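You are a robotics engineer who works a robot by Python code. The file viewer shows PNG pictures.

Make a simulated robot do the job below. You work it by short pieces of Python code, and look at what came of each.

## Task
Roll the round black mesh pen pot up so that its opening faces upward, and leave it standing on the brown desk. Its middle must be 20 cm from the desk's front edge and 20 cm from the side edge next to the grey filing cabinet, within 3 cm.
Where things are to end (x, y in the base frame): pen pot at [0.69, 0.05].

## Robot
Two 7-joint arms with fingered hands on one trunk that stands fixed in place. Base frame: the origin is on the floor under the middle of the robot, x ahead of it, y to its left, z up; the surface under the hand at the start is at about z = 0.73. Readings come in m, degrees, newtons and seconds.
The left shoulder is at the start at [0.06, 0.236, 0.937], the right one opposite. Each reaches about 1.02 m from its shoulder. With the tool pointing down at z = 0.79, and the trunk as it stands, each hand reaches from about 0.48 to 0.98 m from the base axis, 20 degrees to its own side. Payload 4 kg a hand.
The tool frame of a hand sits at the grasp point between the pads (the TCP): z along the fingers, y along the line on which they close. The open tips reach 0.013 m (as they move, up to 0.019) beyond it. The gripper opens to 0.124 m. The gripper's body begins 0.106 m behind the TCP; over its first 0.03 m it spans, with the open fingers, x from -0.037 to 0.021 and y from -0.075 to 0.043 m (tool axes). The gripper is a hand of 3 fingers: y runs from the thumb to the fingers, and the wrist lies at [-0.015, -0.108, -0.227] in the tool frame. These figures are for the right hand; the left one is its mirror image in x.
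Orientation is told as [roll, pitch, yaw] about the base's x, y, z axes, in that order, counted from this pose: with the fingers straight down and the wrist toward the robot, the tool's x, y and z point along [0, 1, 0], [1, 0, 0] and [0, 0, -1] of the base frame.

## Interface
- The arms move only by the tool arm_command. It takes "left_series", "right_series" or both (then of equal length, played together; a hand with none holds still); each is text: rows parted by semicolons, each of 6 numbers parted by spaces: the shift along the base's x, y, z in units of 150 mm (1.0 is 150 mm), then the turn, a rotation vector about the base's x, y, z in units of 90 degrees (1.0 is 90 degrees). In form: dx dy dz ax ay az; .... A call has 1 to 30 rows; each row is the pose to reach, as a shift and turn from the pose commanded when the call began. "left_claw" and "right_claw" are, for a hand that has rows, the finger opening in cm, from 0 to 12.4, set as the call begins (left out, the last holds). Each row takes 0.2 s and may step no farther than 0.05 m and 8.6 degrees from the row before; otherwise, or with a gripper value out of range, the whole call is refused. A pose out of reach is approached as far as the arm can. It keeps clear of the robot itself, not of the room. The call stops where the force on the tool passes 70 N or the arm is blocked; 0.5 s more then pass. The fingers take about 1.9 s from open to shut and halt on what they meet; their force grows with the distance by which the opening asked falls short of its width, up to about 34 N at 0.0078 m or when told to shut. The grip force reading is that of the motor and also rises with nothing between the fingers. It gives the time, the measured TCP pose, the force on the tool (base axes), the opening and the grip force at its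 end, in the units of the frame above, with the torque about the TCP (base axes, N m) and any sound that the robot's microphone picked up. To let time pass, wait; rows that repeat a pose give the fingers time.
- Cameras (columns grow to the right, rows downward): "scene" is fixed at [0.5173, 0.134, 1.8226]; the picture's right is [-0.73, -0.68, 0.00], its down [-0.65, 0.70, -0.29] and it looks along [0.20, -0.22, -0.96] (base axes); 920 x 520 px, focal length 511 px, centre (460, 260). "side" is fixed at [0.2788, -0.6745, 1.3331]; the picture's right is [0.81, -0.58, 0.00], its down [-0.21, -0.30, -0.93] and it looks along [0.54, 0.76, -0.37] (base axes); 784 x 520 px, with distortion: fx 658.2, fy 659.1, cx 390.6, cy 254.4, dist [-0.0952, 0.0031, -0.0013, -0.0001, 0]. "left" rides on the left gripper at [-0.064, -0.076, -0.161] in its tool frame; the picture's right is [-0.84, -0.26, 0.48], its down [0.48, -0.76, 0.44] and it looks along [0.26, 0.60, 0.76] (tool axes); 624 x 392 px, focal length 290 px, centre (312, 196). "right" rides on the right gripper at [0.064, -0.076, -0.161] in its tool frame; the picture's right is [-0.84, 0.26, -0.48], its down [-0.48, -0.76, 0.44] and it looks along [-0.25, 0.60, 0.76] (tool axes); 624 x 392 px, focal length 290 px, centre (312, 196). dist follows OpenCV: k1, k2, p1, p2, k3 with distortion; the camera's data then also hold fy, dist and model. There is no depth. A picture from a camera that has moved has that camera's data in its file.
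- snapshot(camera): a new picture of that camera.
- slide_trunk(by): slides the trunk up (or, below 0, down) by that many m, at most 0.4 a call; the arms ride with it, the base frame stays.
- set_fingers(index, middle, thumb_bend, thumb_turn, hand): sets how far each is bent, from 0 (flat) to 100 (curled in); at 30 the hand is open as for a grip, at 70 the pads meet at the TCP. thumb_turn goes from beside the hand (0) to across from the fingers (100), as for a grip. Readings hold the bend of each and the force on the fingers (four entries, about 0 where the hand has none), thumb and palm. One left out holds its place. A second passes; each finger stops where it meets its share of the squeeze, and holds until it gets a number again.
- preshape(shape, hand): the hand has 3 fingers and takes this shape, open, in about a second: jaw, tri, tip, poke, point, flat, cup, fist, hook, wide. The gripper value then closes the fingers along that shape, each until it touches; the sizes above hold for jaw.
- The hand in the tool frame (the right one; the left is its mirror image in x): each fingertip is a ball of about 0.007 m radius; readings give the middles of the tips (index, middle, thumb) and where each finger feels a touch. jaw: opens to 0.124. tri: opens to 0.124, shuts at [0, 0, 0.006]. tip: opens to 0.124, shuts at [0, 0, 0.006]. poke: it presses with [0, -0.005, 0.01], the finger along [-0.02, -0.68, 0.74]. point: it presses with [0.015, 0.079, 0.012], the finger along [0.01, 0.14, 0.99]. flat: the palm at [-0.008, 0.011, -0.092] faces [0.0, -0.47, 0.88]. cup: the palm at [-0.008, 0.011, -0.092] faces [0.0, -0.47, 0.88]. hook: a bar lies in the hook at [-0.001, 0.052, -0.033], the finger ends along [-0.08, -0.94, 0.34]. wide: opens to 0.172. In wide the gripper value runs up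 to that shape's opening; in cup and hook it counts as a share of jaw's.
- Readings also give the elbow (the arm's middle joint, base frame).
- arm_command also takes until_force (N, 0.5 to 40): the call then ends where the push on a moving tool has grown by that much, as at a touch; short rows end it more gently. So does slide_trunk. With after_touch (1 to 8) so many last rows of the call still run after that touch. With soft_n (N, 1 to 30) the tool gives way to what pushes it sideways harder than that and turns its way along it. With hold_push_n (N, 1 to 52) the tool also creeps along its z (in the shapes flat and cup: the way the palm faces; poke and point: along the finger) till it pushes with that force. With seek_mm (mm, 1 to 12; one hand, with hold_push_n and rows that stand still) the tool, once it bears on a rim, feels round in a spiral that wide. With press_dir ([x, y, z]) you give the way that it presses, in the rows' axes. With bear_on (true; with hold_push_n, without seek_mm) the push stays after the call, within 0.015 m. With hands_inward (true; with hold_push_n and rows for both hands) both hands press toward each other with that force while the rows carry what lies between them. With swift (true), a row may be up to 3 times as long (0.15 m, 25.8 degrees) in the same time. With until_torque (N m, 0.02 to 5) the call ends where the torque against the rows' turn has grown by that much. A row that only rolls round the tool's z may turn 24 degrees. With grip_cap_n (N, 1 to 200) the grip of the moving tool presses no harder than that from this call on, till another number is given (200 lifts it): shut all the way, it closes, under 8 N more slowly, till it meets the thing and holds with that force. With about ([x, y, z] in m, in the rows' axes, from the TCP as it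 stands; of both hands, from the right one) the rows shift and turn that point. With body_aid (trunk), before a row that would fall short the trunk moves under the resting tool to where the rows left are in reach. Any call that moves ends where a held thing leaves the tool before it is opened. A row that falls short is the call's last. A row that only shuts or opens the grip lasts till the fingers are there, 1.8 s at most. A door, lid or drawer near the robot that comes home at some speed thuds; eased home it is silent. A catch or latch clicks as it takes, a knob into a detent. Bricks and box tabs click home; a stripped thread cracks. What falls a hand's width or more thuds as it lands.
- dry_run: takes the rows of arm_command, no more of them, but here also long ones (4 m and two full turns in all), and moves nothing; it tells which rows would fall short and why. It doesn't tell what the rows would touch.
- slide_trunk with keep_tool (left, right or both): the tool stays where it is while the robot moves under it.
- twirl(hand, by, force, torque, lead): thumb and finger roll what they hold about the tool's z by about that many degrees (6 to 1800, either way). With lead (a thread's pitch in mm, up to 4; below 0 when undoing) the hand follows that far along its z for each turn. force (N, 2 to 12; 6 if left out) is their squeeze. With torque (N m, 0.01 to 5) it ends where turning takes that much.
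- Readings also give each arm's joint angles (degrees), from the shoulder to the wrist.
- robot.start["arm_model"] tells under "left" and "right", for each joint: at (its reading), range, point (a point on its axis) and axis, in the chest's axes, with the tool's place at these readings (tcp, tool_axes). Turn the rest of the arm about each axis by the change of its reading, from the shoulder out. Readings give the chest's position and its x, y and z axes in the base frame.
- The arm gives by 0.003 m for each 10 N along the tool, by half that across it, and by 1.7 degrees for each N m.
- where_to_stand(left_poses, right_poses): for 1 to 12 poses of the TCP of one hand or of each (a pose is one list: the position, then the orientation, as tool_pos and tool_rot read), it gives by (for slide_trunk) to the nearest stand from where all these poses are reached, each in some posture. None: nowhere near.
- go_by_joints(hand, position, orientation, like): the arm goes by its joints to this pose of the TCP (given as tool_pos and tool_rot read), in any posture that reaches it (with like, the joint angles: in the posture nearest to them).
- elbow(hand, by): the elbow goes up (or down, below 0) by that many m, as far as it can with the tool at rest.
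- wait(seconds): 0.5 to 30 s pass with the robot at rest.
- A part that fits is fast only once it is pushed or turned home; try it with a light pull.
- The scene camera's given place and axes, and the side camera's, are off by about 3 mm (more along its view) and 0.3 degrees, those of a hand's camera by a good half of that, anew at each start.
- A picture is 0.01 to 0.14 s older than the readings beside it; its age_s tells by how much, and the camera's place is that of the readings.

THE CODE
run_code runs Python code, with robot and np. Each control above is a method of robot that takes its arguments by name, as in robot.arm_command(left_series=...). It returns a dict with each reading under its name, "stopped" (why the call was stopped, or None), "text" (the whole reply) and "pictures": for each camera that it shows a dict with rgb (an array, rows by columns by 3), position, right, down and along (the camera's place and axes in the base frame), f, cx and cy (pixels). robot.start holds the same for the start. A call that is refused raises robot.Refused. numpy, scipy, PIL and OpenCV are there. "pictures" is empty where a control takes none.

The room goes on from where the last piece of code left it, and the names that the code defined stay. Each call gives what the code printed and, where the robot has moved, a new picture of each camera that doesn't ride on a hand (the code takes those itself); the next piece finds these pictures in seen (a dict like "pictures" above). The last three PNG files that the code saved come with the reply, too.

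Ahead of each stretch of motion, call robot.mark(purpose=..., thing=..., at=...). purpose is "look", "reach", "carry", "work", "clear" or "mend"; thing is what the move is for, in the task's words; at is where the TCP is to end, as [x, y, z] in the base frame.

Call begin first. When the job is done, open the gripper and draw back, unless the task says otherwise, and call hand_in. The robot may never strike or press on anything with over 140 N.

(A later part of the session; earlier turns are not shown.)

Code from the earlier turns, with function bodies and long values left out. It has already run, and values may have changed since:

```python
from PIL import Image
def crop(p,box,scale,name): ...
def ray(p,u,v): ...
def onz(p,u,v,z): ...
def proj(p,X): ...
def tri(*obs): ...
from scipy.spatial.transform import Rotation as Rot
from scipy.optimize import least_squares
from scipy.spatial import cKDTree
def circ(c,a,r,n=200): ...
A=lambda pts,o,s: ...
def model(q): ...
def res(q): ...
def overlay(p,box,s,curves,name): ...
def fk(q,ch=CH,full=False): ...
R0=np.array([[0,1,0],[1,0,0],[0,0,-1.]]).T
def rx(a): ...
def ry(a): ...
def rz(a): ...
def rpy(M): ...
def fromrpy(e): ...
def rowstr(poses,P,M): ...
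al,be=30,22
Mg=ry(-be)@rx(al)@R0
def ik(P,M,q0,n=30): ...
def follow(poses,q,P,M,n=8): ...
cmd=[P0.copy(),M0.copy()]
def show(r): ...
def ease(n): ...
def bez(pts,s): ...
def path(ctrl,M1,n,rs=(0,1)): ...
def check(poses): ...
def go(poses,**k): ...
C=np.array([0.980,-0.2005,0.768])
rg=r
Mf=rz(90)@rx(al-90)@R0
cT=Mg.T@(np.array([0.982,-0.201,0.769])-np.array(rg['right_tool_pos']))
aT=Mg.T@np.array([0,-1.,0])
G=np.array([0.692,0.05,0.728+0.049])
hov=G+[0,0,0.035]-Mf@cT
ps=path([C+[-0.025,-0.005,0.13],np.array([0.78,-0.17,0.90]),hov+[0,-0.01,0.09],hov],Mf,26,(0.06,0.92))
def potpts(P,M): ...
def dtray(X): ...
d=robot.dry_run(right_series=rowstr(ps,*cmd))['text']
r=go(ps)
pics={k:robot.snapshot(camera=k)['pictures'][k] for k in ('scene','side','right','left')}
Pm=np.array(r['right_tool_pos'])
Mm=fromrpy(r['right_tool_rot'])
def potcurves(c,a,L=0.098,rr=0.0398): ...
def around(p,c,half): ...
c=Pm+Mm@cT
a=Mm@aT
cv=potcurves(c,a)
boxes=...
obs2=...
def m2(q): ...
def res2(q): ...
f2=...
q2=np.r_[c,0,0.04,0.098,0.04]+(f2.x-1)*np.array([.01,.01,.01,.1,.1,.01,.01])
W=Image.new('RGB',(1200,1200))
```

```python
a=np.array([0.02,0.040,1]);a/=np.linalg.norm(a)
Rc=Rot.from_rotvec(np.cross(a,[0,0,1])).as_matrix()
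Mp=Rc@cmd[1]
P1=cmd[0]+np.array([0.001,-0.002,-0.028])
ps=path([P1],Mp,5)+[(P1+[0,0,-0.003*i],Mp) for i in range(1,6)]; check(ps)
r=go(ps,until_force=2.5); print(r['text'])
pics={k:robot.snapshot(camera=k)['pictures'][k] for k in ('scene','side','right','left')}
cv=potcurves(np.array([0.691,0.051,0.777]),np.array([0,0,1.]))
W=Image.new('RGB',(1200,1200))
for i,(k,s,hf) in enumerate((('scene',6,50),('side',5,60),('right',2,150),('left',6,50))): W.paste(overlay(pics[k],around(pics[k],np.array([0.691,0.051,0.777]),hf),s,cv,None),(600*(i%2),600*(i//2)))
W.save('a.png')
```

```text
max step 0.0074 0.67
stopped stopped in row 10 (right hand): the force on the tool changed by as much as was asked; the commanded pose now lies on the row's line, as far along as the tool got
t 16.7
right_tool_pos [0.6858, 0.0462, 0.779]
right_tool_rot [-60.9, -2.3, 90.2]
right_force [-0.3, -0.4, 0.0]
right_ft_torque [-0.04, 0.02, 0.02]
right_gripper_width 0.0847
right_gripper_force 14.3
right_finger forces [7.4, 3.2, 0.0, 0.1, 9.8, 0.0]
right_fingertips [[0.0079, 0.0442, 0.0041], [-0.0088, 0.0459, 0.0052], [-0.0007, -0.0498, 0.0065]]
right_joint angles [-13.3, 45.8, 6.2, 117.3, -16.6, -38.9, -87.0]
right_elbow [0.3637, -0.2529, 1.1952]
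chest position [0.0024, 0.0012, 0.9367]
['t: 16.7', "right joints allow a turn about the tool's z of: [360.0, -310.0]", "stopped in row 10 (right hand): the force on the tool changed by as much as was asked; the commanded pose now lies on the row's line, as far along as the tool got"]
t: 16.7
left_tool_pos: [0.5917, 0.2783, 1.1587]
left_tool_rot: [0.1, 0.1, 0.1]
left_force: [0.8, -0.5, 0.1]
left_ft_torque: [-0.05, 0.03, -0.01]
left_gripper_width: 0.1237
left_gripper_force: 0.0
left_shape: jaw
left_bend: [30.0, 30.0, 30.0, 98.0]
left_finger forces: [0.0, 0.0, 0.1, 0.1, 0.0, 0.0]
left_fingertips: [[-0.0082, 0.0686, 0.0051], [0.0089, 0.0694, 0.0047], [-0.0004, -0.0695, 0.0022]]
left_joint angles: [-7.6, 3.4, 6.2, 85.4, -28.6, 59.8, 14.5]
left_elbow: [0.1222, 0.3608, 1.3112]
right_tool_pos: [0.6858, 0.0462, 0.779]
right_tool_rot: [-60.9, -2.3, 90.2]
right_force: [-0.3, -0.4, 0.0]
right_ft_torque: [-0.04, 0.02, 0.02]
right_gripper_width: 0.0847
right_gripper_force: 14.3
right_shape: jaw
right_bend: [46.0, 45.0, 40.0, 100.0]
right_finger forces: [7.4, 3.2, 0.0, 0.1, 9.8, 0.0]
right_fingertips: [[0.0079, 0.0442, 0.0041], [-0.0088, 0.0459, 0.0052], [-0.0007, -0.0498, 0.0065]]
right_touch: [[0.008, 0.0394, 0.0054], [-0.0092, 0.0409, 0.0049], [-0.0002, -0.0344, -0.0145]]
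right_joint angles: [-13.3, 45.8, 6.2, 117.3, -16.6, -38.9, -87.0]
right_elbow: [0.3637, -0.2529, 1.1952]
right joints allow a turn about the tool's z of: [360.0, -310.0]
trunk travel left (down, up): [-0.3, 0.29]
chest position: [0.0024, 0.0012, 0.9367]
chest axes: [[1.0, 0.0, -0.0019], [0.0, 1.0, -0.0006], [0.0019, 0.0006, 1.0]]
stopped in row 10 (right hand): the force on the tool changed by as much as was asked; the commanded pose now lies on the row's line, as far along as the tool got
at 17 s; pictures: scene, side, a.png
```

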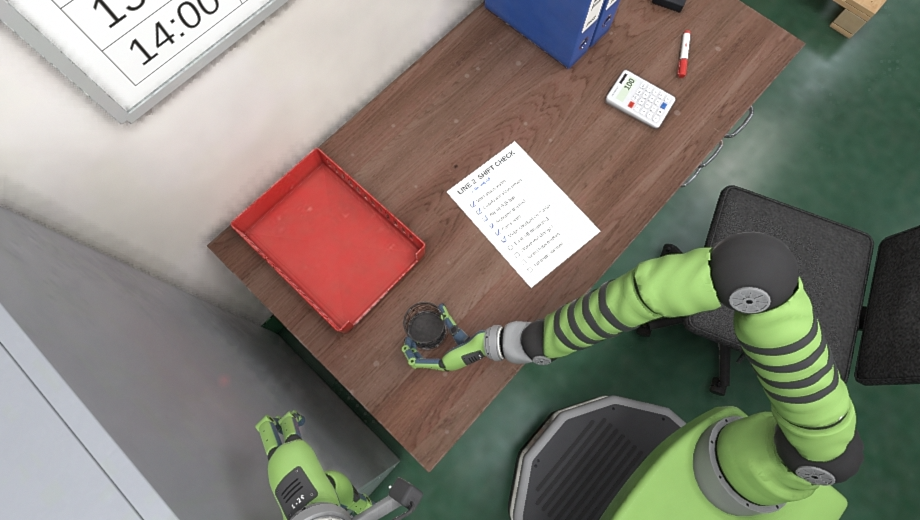

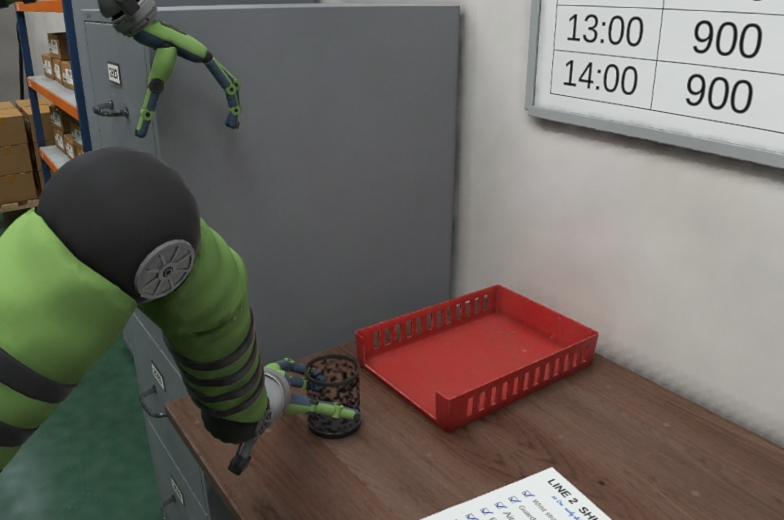

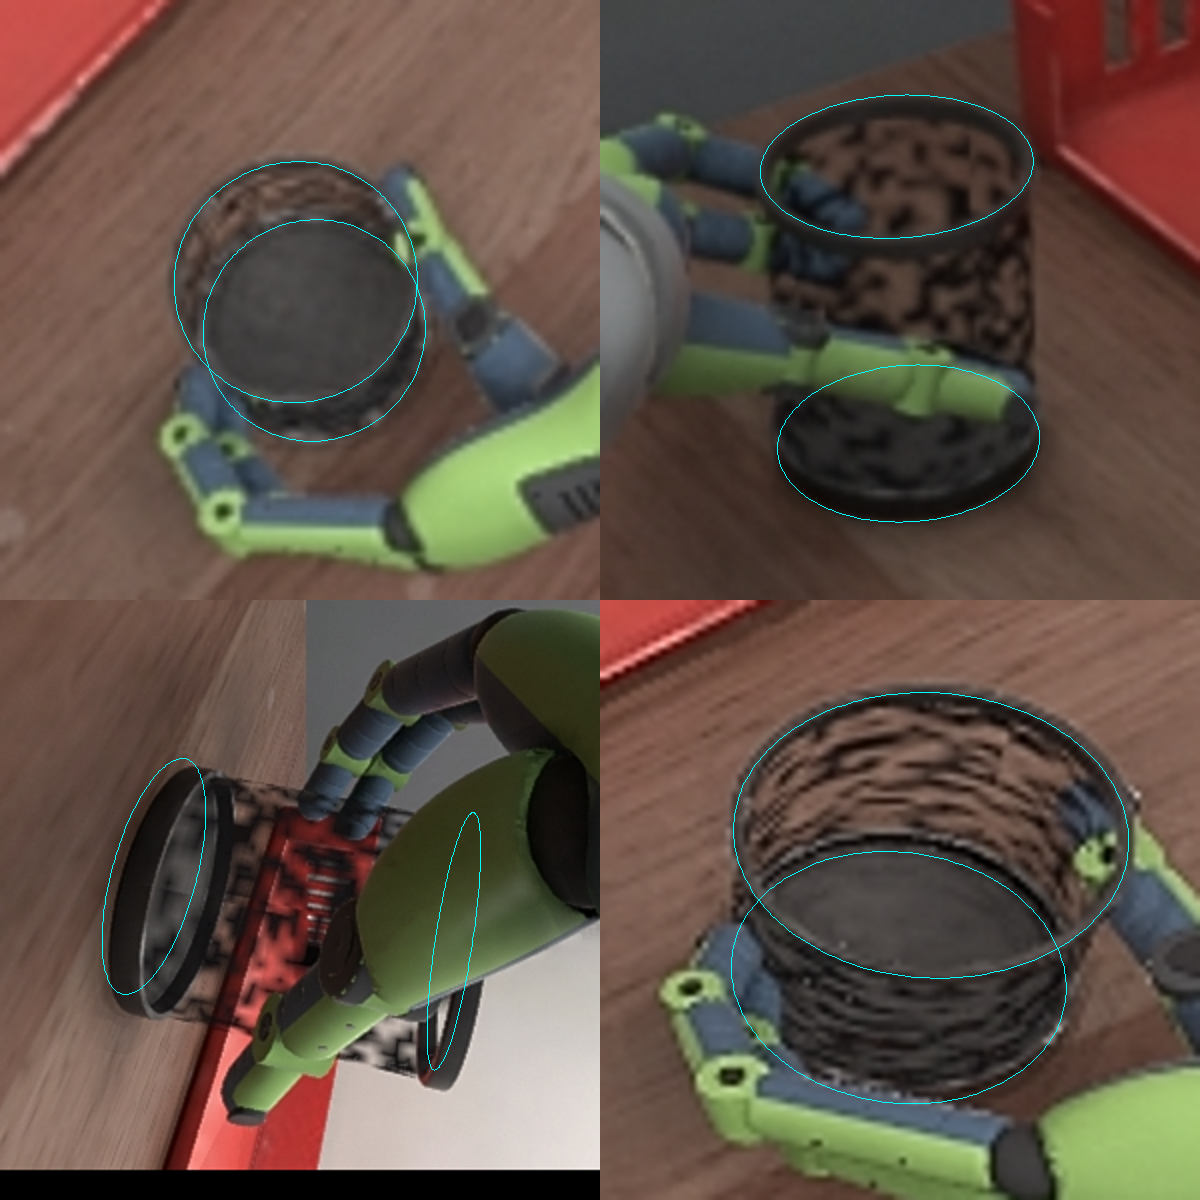

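```python
cmd[0]=np.array(r['right_tool_pos']); cmd[1]=Mp
P=cmd[0].copy(); end=P-0.11*Mp[:,2]+np.array([0,-0.02,0.06])
ps=path([P-0.09*Mp[:,2],end],Mp,9); check(ps)
d=robot.dry_run(right_series=rowstr(ps,*cmd))['text'];print(d)
if d.startswith('every'):
    robot.mark(purpose='clear',thing='pen pot',at=end.tolist())
    r=go([(P,Mp)],right_claw=12.4)
    if r['right_gripper_width']>0.115 and max(r['right_finger forces'])<1:
        r=go(ps)
pics={k:robot.snapshot(camera=k)['pictures'][k] for k in ('scene','side','right','left')}
W=Image.new('RGB',(1200,1200))
for i,(k,s,hf) in enumerate((('scene',6,50),('side',5,60),('right',2,150),('left',6,50))): W.paste(overlay(pics[k],around(pics[k],np.array([0.691,0.051,0.777]),hf),s,cv,None),(600*(i%2),600*(i//2)))
W.save('a.png')
```

```text
max step 0.0221 0.0
every row is in reach
right fingertips at the last pose, as now bent (base frame): [[0.591, 0.069, 0.883], [0.599, 0.069, 0.898], [0.597, -0.027, 0.886]]
stopped None
t 22.6
right_tool_pos [0.6881, 0.0456, 0.7774]
right_tool_rot [-60.9, -2.3, 90.1]
right_force [0.4, 0.1, 0.0]
right_ft_torque [0.01, -0.03, 0.03]
right_gripper_width 0.1171
right_gripper_force 0.0
right_finger forces [0.0, 0.0, 0.0, 0.0, 0.1, 0.0]
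right_fingertips [[0.0077, 0.0689, 0.0046], [-0.0089, 0.0693, 0.005], [0.0001, -0.069, 0.0018]]
right_joint angles [-13.2, 45.8, 6.2, 117.2, -16.8, -38.8, -86.9]
right_elbow [0.3641, -0.2459, 1.1994]
chest position [0.0024, 0.0012, 0.9367]
['t: 22.6', "right joints allow a turn about the tool's z of: [360.0, -310.0]"]
stopped None
t 24.9
right_tool_pos [0.5899, 0.023, 0.8907]
right_tool_rot [-60.9, -2.3, 90.2]
right_force [0.0, -0.3, -0.4]
right_ft_torque [0.01, 0.01, 0.02]
right_gripper_width 0.1171
right_gripper_force 0.1
right_finger forces [0.1, 0.0, 0.1, 0.0, 0.0, 0.1]
right_fingertips [[0.0077, 0.0689, 0.0046], [-0.0089, 0.0693, 0.005], [0.0001, -0.069, 0.0018]]
right_joint angles [-19.5, 23.9, 6.8, 133.6, -8.4, -33.6, -87.1]
right_elbow [0.2448, -0.2894, 1.2878]
chest position [0.002, 0.0011, 0.9367]
['t: 24.9', "right joints allow a turn about the tool's z of: [360.0, -300.0]"]
at 25 s; pictures: scene, side, a.png
```

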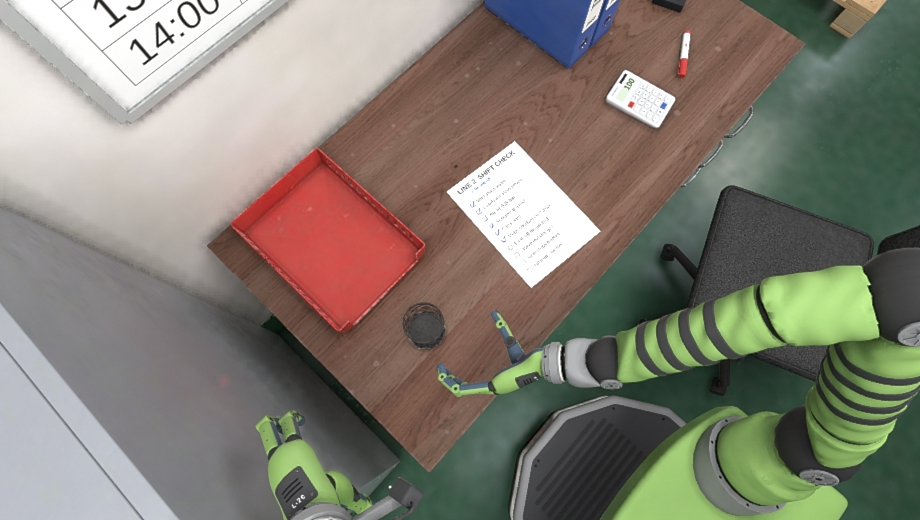

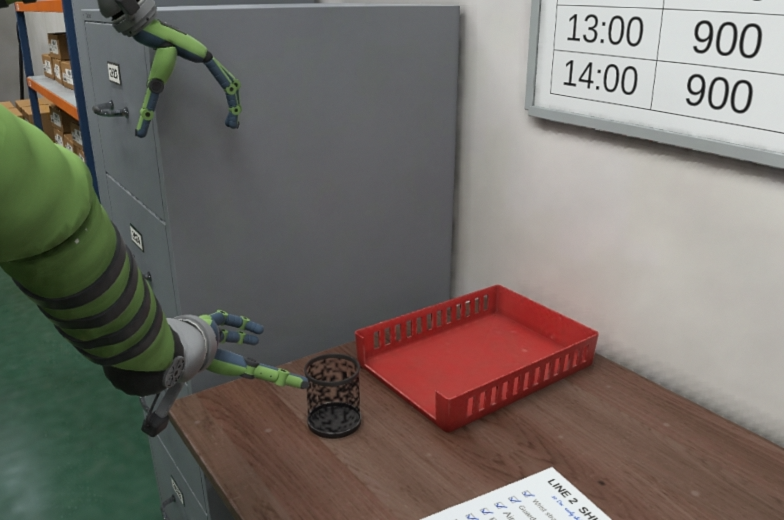

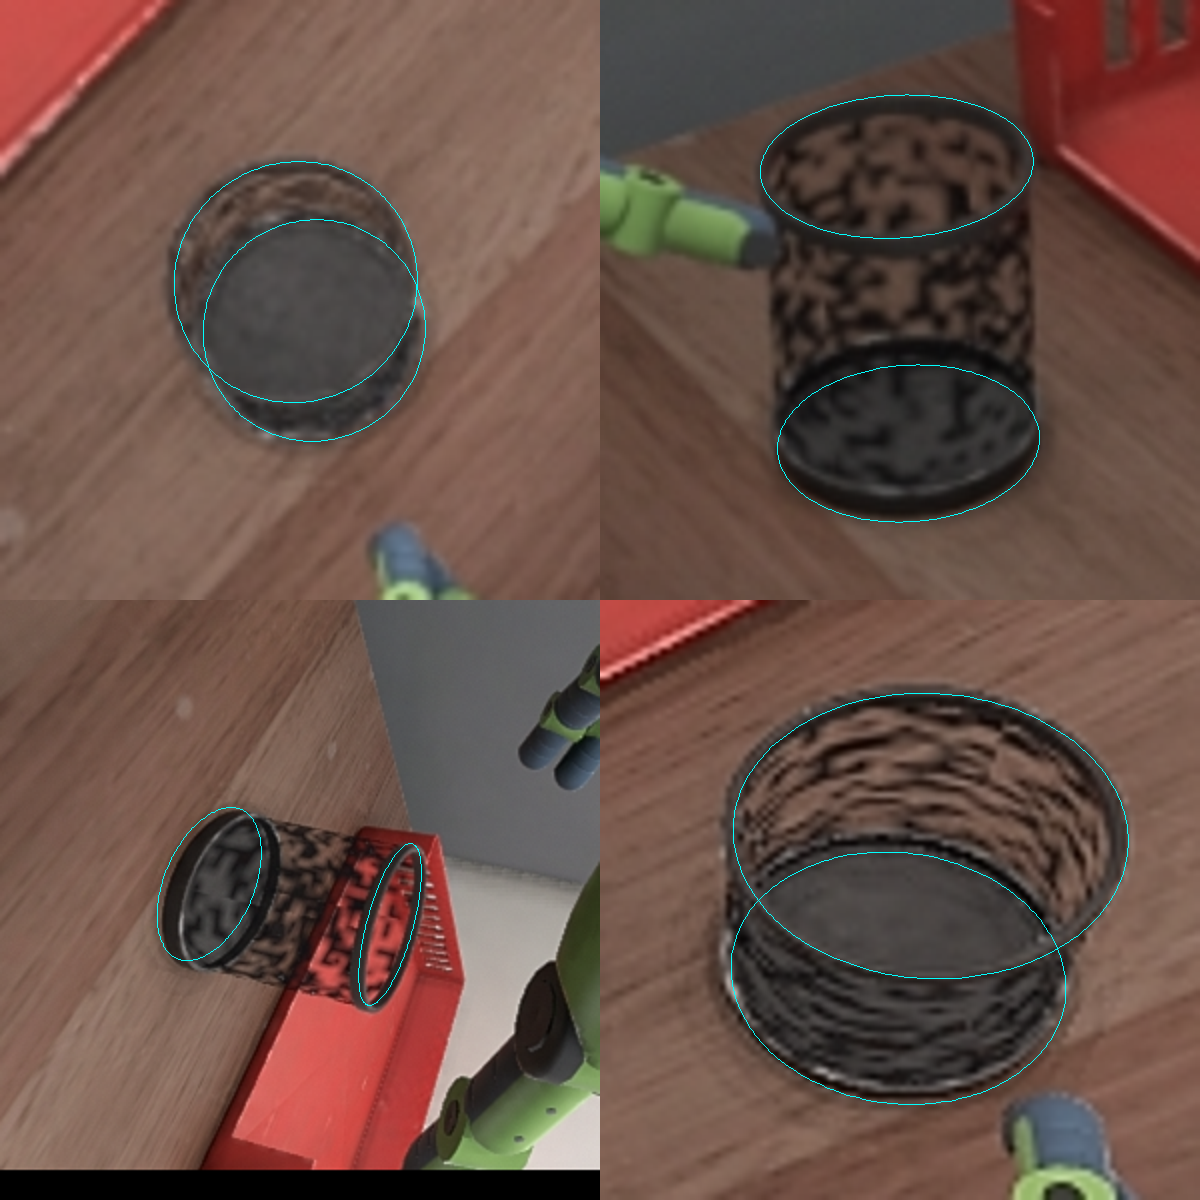

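Request:
hand_in()

```text
Handed in.
```

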